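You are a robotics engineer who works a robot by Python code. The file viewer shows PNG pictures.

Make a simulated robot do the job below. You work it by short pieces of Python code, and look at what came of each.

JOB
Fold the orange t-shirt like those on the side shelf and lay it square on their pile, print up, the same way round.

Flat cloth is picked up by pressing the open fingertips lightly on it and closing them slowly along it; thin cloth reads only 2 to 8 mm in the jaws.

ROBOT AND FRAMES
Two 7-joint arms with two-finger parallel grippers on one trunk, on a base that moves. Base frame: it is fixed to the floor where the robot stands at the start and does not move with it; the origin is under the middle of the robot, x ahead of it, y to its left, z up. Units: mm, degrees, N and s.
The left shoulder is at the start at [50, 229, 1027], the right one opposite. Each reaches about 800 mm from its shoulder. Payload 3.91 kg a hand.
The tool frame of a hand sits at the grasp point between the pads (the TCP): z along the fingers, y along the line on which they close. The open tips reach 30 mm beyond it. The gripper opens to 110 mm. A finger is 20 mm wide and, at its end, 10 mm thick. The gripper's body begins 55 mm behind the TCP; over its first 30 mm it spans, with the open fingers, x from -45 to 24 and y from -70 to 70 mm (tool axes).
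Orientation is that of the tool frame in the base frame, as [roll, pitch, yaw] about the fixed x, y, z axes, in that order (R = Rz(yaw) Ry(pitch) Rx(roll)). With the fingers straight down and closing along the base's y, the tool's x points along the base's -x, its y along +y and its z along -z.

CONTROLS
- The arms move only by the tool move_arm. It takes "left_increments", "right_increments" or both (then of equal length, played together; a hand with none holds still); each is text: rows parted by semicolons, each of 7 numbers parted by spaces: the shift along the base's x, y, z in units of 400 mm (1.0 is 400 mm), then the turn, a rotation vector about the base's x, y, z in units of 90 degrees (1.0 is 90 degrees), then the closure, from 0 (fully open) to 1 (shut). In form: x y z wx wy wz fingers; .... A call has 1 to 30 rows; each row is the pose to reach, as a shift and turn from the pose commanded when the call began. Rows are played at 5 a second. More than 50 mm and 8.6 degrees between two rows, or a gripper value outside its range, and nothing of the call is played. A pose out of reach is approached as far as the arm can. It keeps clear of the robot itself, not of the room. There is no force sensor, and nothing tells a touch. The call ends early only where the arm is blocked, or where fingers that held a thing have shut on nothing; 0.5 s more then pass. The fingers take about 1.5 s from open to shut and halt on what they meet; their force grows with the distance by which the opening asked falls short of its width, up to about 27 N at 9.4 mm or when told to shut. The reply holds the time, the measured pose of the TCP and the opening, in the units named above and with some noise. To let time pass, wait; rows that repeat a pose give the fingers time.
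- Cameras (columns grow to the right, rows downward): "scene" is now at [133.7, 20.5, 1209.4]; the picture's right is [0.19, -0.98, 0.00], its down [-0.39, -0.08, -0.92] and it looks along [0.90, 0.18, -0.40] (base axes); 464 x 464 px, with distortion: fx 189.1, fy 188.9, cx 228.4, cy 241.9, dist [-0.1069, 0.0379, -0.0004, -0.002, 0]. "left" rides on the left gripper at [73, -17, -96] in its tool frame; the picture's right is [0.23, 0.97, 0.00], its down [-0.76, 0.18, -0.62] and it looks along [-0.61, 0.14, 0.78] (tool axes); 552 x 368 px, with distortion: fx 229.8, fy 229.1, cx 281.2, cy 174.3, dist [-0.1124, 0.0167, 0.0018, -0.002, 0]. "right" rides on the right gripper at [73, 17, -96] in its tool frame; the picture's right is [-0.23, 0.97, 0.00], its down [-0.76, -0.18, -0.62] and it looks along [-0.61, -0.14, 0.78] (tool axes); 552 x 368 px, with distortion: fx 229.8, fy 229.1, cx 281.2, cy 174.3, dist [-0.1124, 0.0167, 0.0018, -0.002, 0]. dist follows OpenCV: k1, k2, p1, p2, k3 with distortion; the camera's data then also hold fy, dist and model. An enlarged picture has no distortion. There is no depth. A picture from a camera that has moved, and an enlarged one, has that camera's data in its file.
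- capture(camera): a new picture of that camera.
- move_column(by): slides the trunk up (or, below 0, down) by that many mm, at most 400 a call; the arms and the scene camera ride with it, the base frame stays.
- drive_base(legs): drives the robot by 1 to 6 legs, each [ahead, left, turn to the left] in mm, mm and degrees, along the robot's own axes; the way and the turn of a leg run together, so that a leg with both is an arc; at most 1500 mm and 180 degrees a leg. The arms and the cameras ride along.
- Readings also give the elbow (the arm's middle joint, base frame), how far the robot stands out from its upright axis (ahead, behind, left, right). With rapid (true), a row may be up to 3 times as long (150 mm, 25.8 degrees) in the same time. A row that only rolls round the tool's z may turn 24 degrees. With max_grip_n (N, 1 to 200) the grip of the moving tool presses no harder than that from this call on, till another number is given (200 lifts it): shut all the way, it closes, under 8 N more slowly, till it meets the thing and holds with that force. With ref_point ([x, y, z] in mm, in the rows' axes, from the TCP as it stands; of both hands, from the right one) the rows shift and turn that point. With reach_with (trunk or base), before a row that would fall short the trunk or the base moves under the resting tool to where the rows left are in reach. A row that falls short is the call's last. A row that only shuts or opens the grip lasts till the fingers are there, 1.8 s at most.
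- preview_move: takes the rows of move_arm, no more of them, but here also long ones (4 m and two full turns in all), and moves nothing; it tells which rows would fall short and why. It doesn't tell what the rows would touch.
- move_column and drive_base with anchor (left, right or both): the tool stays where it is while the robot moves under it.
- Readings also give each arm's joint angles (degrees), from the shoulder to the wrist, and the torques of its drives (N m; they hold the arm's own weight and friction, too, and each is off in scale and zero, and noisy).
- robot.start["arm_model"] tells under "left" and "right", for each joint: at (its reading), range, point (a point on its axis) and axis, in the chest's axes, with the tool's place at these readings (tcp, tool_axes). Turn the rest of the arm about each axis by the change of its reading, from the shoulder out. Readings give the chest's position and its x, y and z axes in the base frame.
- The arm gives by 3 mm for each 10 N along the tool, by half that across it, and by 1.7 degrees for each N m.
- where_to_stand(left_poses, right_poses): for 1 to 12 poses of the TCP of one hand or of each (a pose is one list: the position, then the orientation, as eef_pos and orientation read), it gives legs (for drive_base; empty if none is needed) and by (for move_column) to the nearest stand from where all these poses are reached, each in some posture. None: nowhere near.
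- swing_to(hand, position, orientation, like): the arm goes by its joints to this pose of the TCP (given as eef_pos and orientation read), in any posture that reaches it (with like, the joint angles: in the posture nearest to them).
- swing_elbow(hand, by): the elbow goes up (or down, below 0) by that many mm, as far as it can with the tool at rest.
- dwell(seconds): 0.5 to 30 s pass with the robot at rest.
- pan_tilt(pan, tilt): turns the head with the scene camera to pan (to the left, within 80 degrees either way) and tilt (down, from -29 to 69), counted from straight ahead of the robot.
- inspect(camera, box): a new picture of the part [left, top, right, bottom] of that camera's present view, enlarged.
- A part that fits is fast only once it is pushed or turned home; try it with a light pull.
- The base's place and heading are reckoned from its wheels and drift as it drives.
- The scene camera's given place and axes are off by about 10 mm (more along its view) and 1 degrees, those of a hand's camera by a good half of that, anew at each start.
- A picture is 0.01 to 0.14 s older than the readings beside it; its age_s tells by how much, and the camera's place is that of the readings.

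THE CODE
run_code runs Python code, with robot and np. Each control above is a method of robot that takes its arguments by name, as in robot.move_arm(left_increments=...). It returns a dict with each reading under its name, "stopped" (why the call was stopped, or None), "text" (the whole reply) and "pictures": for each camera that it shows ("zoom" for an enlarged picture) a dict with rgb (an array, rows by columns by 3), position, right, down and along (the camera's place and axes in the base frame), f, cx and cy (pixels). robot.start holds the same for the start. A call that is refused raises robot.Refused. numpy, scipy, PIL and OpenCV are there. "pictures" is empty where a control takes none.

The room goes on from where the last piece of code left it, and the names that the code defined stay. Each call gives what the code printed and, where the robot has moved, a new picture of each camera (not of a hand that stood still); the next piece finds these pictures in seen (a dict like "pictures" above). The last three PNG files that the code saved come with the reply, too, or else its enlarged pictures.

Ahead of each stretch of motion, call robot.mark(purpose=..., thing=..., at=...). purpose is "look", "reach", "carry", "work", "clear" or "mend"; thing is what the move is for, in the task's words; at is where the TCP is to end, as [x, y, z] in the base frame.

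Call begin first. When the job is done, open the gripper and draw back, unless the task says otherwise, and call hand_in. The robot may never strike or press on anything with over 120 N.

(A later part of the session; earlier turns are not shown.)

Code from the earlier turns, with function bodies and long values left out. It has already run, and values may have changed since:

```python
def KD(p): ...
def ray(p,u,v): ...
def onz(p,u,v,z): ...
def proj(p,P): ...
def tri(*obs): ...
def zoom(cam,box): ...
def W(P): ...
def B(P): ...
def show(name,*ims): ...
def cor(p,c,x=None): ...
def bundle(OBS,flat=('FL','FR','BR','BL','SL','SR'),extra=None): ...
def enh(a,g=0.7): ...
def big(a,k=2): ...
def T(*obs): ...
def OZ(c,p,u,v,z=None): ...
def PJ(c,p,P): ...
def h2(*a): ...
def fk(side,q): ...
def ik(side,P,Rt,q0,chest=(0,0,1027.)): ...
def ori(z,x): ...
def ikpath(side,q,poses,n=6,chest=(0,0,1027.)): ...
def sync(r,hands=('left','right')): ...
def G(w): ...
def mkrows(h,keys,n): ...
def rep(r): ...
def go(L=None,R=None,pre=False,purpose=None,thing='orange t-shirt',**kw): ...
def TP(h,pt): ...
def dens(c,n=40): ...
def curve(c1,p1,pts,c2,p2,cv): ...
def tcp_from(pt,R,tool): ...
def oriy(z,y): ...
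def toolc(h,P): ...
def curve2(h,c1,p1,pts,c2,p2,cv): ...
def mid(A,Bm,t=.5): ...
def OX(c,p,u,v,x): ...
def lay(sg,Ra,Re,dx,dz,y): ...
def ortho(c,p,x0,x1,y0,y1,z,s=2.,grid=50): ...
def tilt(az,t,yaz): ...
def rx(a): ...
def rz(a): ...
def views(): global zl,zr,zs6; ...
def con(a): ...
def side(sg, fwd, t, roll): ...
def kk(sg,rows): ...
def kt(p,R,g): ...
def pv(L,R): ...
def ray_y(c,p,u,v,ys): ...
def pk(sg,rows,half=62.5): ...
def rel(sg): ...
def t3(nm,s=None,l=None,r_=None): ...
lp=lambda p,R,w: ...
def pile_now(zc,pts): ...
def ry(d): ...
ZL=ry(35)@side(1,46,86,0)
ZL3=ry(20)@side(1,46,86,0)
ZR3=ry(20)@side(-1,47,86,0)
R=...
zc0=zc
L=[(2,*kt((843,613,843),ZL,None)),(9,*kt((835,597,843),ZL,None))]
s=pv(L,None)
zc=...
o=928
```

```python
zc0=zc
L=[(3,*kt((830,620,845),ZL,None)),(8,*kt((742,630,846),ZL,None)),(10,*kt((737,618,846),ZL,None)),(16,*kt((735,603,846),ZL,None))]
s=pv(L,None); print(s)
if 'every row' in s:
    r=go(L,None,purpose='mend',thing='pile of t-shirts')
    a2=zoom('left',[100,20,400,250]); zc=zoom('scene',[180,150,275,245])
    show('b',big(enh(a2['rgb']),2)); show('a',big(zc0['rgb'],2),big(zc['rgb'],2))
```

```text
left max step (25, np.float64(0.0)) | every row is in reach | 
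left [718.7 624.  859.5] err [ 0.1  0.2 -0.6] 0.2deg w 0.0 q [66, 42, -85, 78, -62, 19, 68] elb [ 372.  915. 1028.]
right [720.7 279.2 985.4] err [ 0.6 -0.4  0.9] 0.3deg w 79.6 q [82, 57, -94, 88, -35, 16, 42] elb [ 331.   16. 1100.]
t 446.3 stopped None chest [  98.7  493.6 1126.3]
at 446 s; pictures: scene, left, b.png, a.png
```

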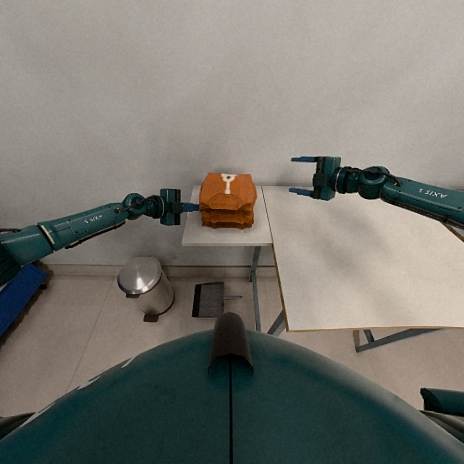

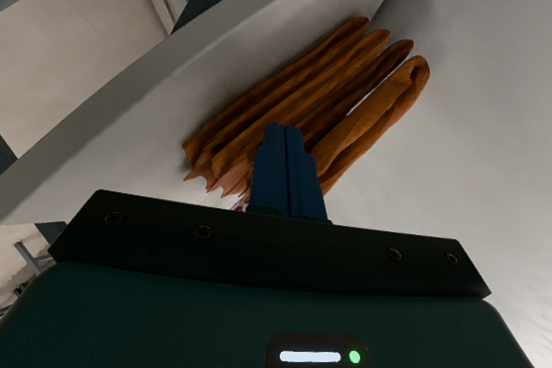

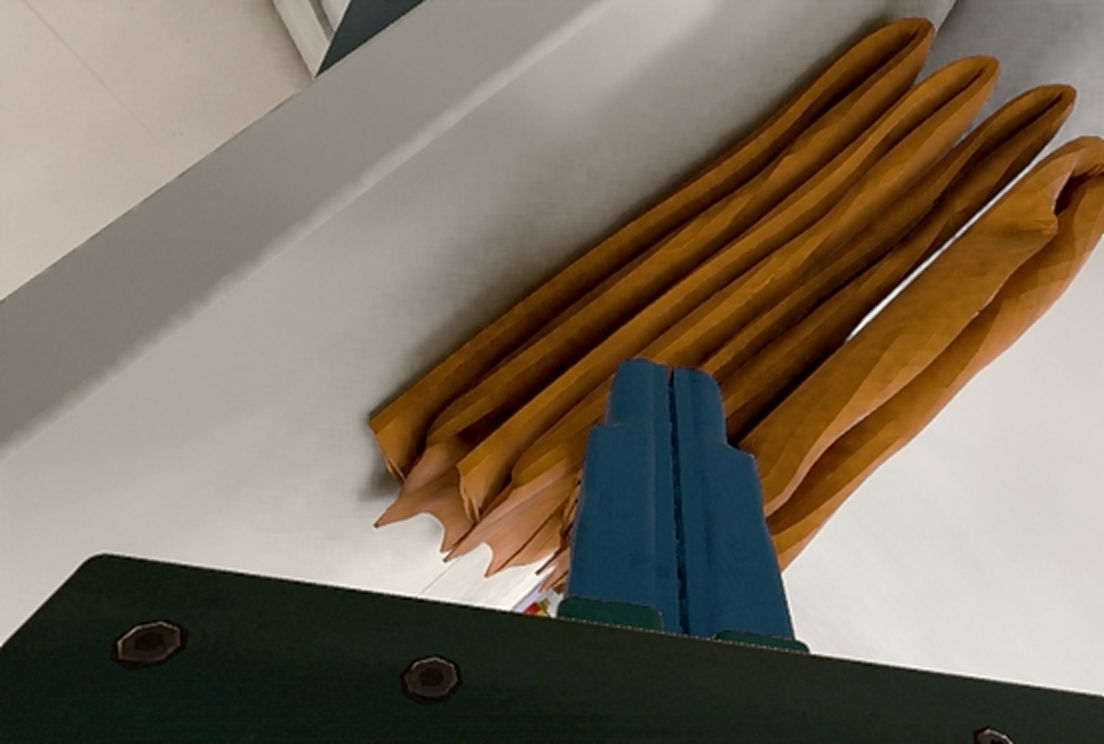

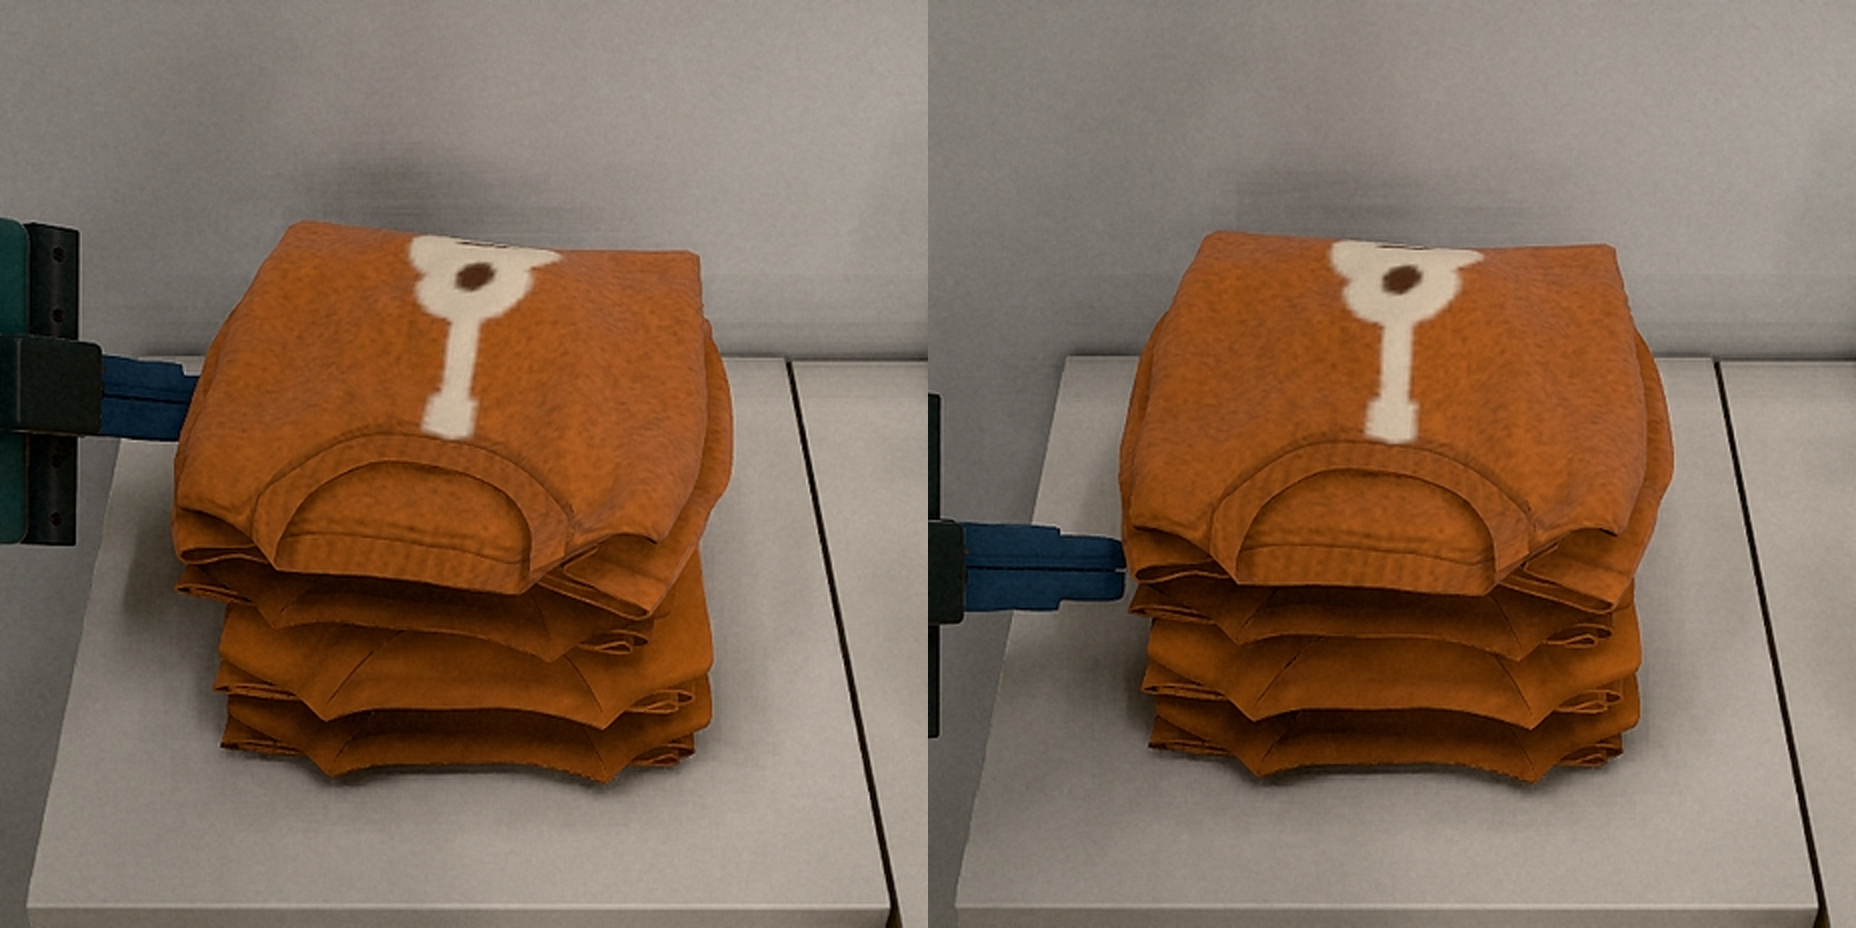

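```python
pile_now(zc,[('ours',((1236-o,582),(1494-o,595)),877),('top',((1238-o,643),(1522-o,660)),851),('mid',((1255-o,721),(1534-o,728)),831),('bot',((1260-o,778),(1535-o,783)),809)])
```

```text
ours neck mid [686. 507.] yaw -4.3 centre [797. 499.]
top neck mid [683. 502.] yaw -5.0 centre [794. 492.]
mid neck mid [667. 497.] yaw -2.0 centre [778. 493.]
bot neck mid [661. 496.] yaw -1.4 centre [772. 493.]
at 446 s; pictures: none, as the robot has not moved
```

```python
zc0=zc
r=go([(2,*kt((733,600,846.5),ZL,None))],None,purpose='mend',thing='pile of t-shirts')
L=[(3,*kt((728,628,848),ZL,None)),(7,*kt((715,680,895),mid(ZL,ZL3,.4),G(30))),(13,*kt((720,715,975),ZL3,G(80)))]
s=pv(L,None); print(s)
if 'every row' in s:
    r=go(L,None,purpose='clear')
    zc=zoom('scene',[180,150,275,245]); a2=zoom('left',[120,0,360,220]); b2=zoom('right',[260,0,480,200])
    show('b',big(enh(a2['rgb']),1.7),big(enh(b2['rgb']),1.7)); show('a',big(zc['rgb'],2))
```

```text
left [716.8 621.3 859.5] err [ 0.3  0.5 -1.1] 0.2deg w 0.0 q [66, 42, -86, 79, -63, 18, 70] elb [ 373.  916. 1030.]
right [720.7 279.3 985.4] err [ 0.6 -0.3  0.9] 0.3deg w 79.6 q [82, 57, -94, 88, -35, 16, 42] elb [ 331.   16. 1100.]
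t 447.1 stopped None chest [  98.7  493.7 1126.3]
left max step (21, np.float64(2.0)) | every row is in reach | 
left [700.6 735.8 984.3] err [ 0.2  0.1 -0. ] 0.3deg w 80.0 q [64, 61, -68, 90, -54, 26, 52] elb [ 302.  985. 1059.]
right [720.7 279.2 985.3] err [ 0.6 -0.4  0.8] 0.3deg w 79.6 q [82, 57, -94, 88, -35, 16, 42] elb [ 331.   16. 1100.]
t 450.2 stopped None chest [  98.7  493.6 1126.3]
at 450 s; pictures: scene, left, b.png, a.png
```

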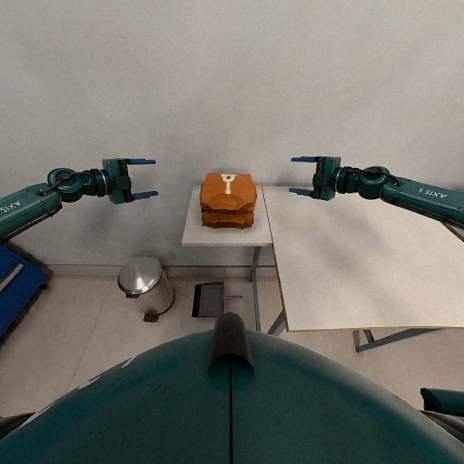

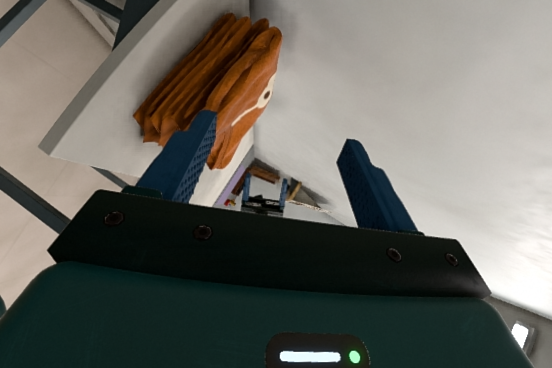

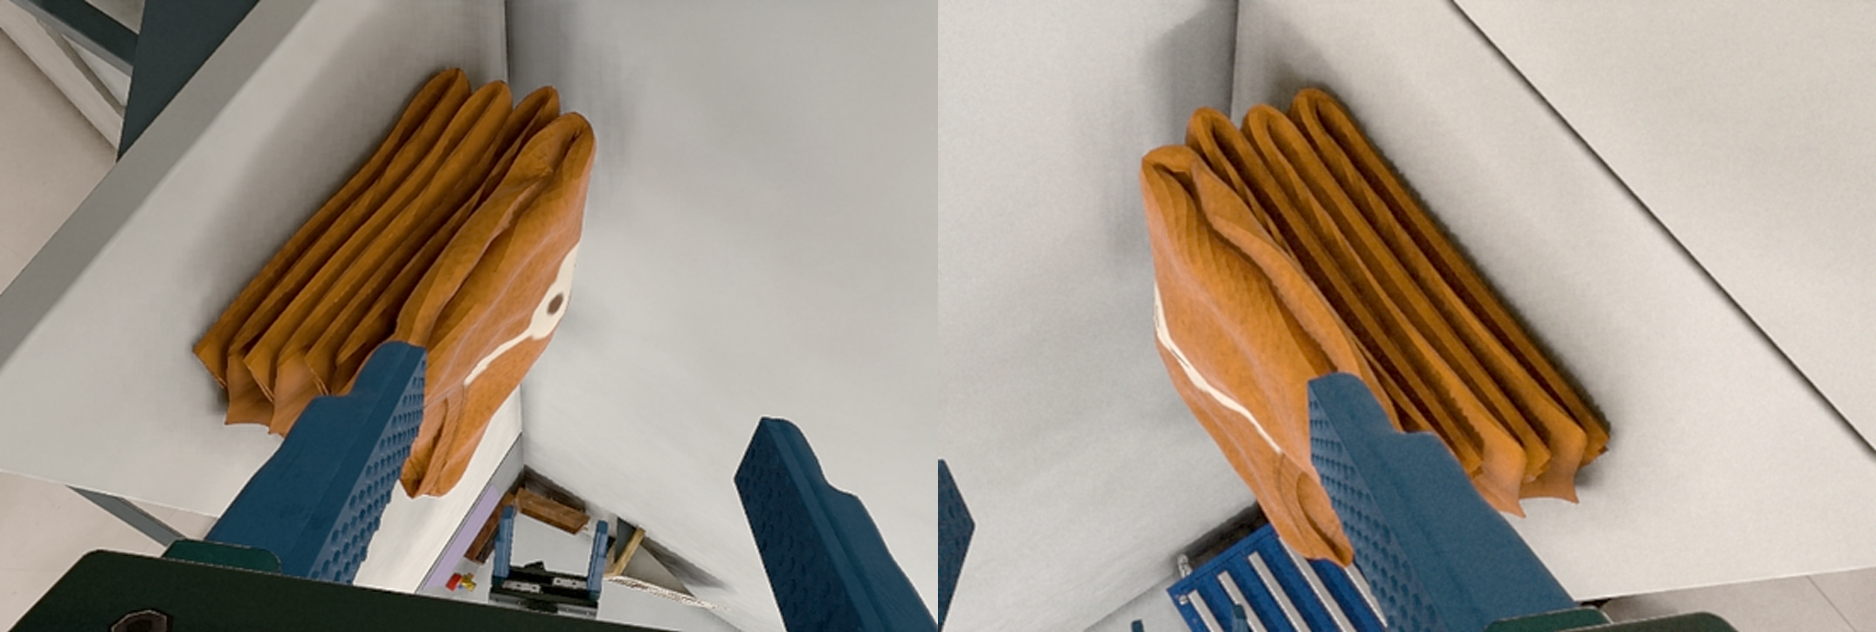

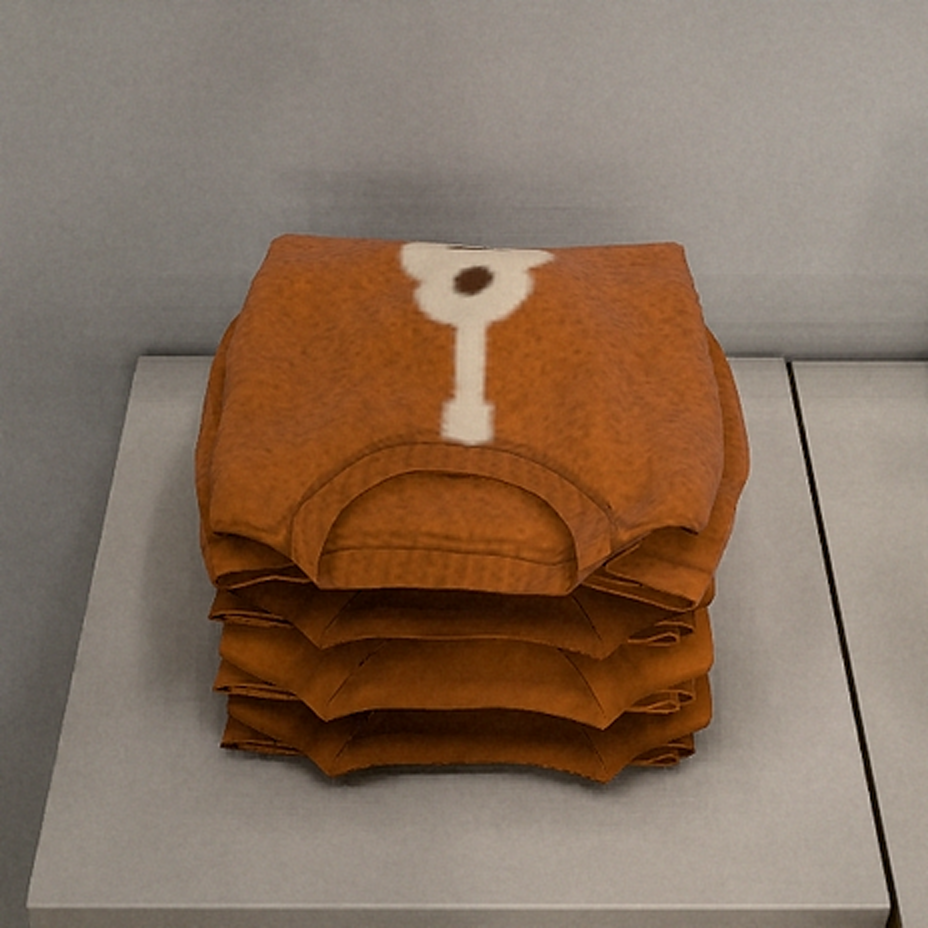

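```python
pile_now(zc,[('ours',((316,587),(573,594)),877),('top',((318,647),(601,658)),851),('mid',((327,721),(606,728)),831),('bot',((332,778),(607,783)),809)])
for nm,(u,v),z in [('Lbulge',(196,465),872),('Rbulge',(750,465),872),('farL',(275,237),888),('farR',(682,244),890)]:
    print(nm,OZ('scene',zc,*h2(u,v),z).round(0))
L=[(8,*kt((640,740,995),ry(25)@side(1,60,86,0),G(100)))]; R=[(8,*kt((650,255,995),ry(25)@side(-1,60,86,0),G(100)))]
s=pv(L,R); print(s)
if 'every row' in s:
    r=go(L,R,purpose='clear')
    zc=zoom('scene',[180,150,275,245]); show('a',big(zc['rgb'],2))
```

```text
ours neck mid [685. 504.] yaw -2.3 centre [796. 500.]
top neck mid [682. 499.] yaw -3.2 centre [793. 493.]
mid neck mid [667. 497.] yaw -2.0 centre [778. 493.]
bot neck mid [661. 496.] yaw -1.4 centre [771. 493.]
Lbulge [761. 597. 872.]
Rbulge [761. 392. 872.]
farL [891. 575. 888.]
farR [882. 410. 890.]
left max step (14, np.float64(2.4)) | right max step (17, np.float64(2.3)) | every row is in reach | 
left [ 617.6  756.  1007.7] err [ 0.2  1.  -0.1] 0.3deg w 100.0 q [82, 79, -88, 117, -107, 21, 118] elb [ 229. 1023. 1115.]
right [ 627.7  239.  1009. ] err [ 0.3 -1.   1.2] 0.2deg w 99.6 q [97, 75, -105, 116, 70, -19, -57] elb [ 244.  -30. 1133.]
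t 455.2 stopped None chest [  98.6  493.7 1125.8]
at 455 s; pictures: scene, right, left, a.png
```

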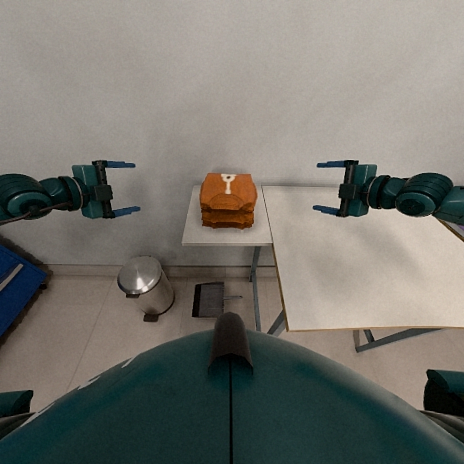

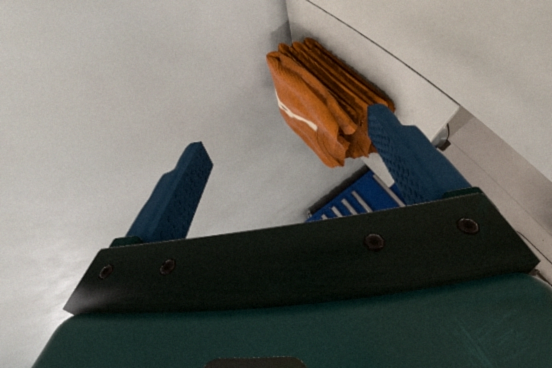

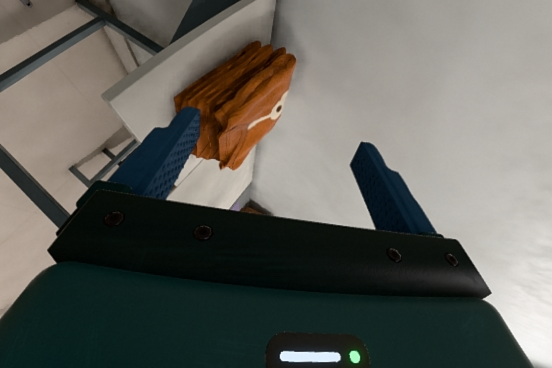

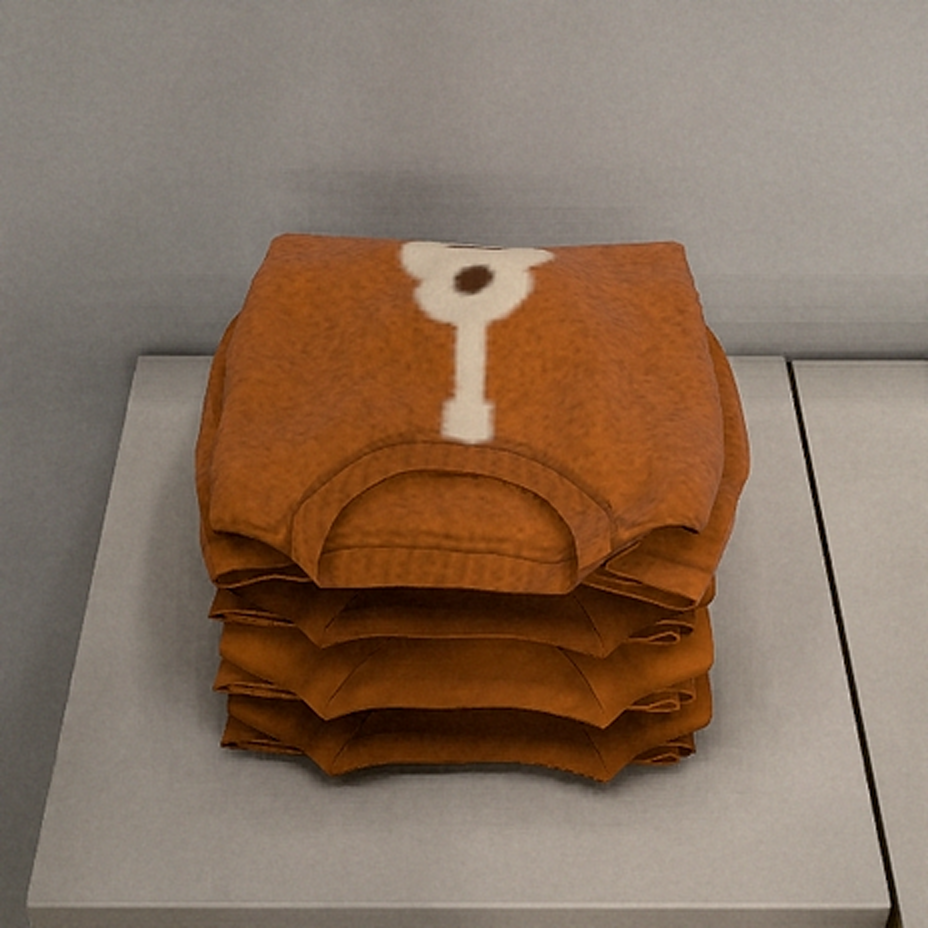

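Request:
hand_in()

```text
Handed in.
```

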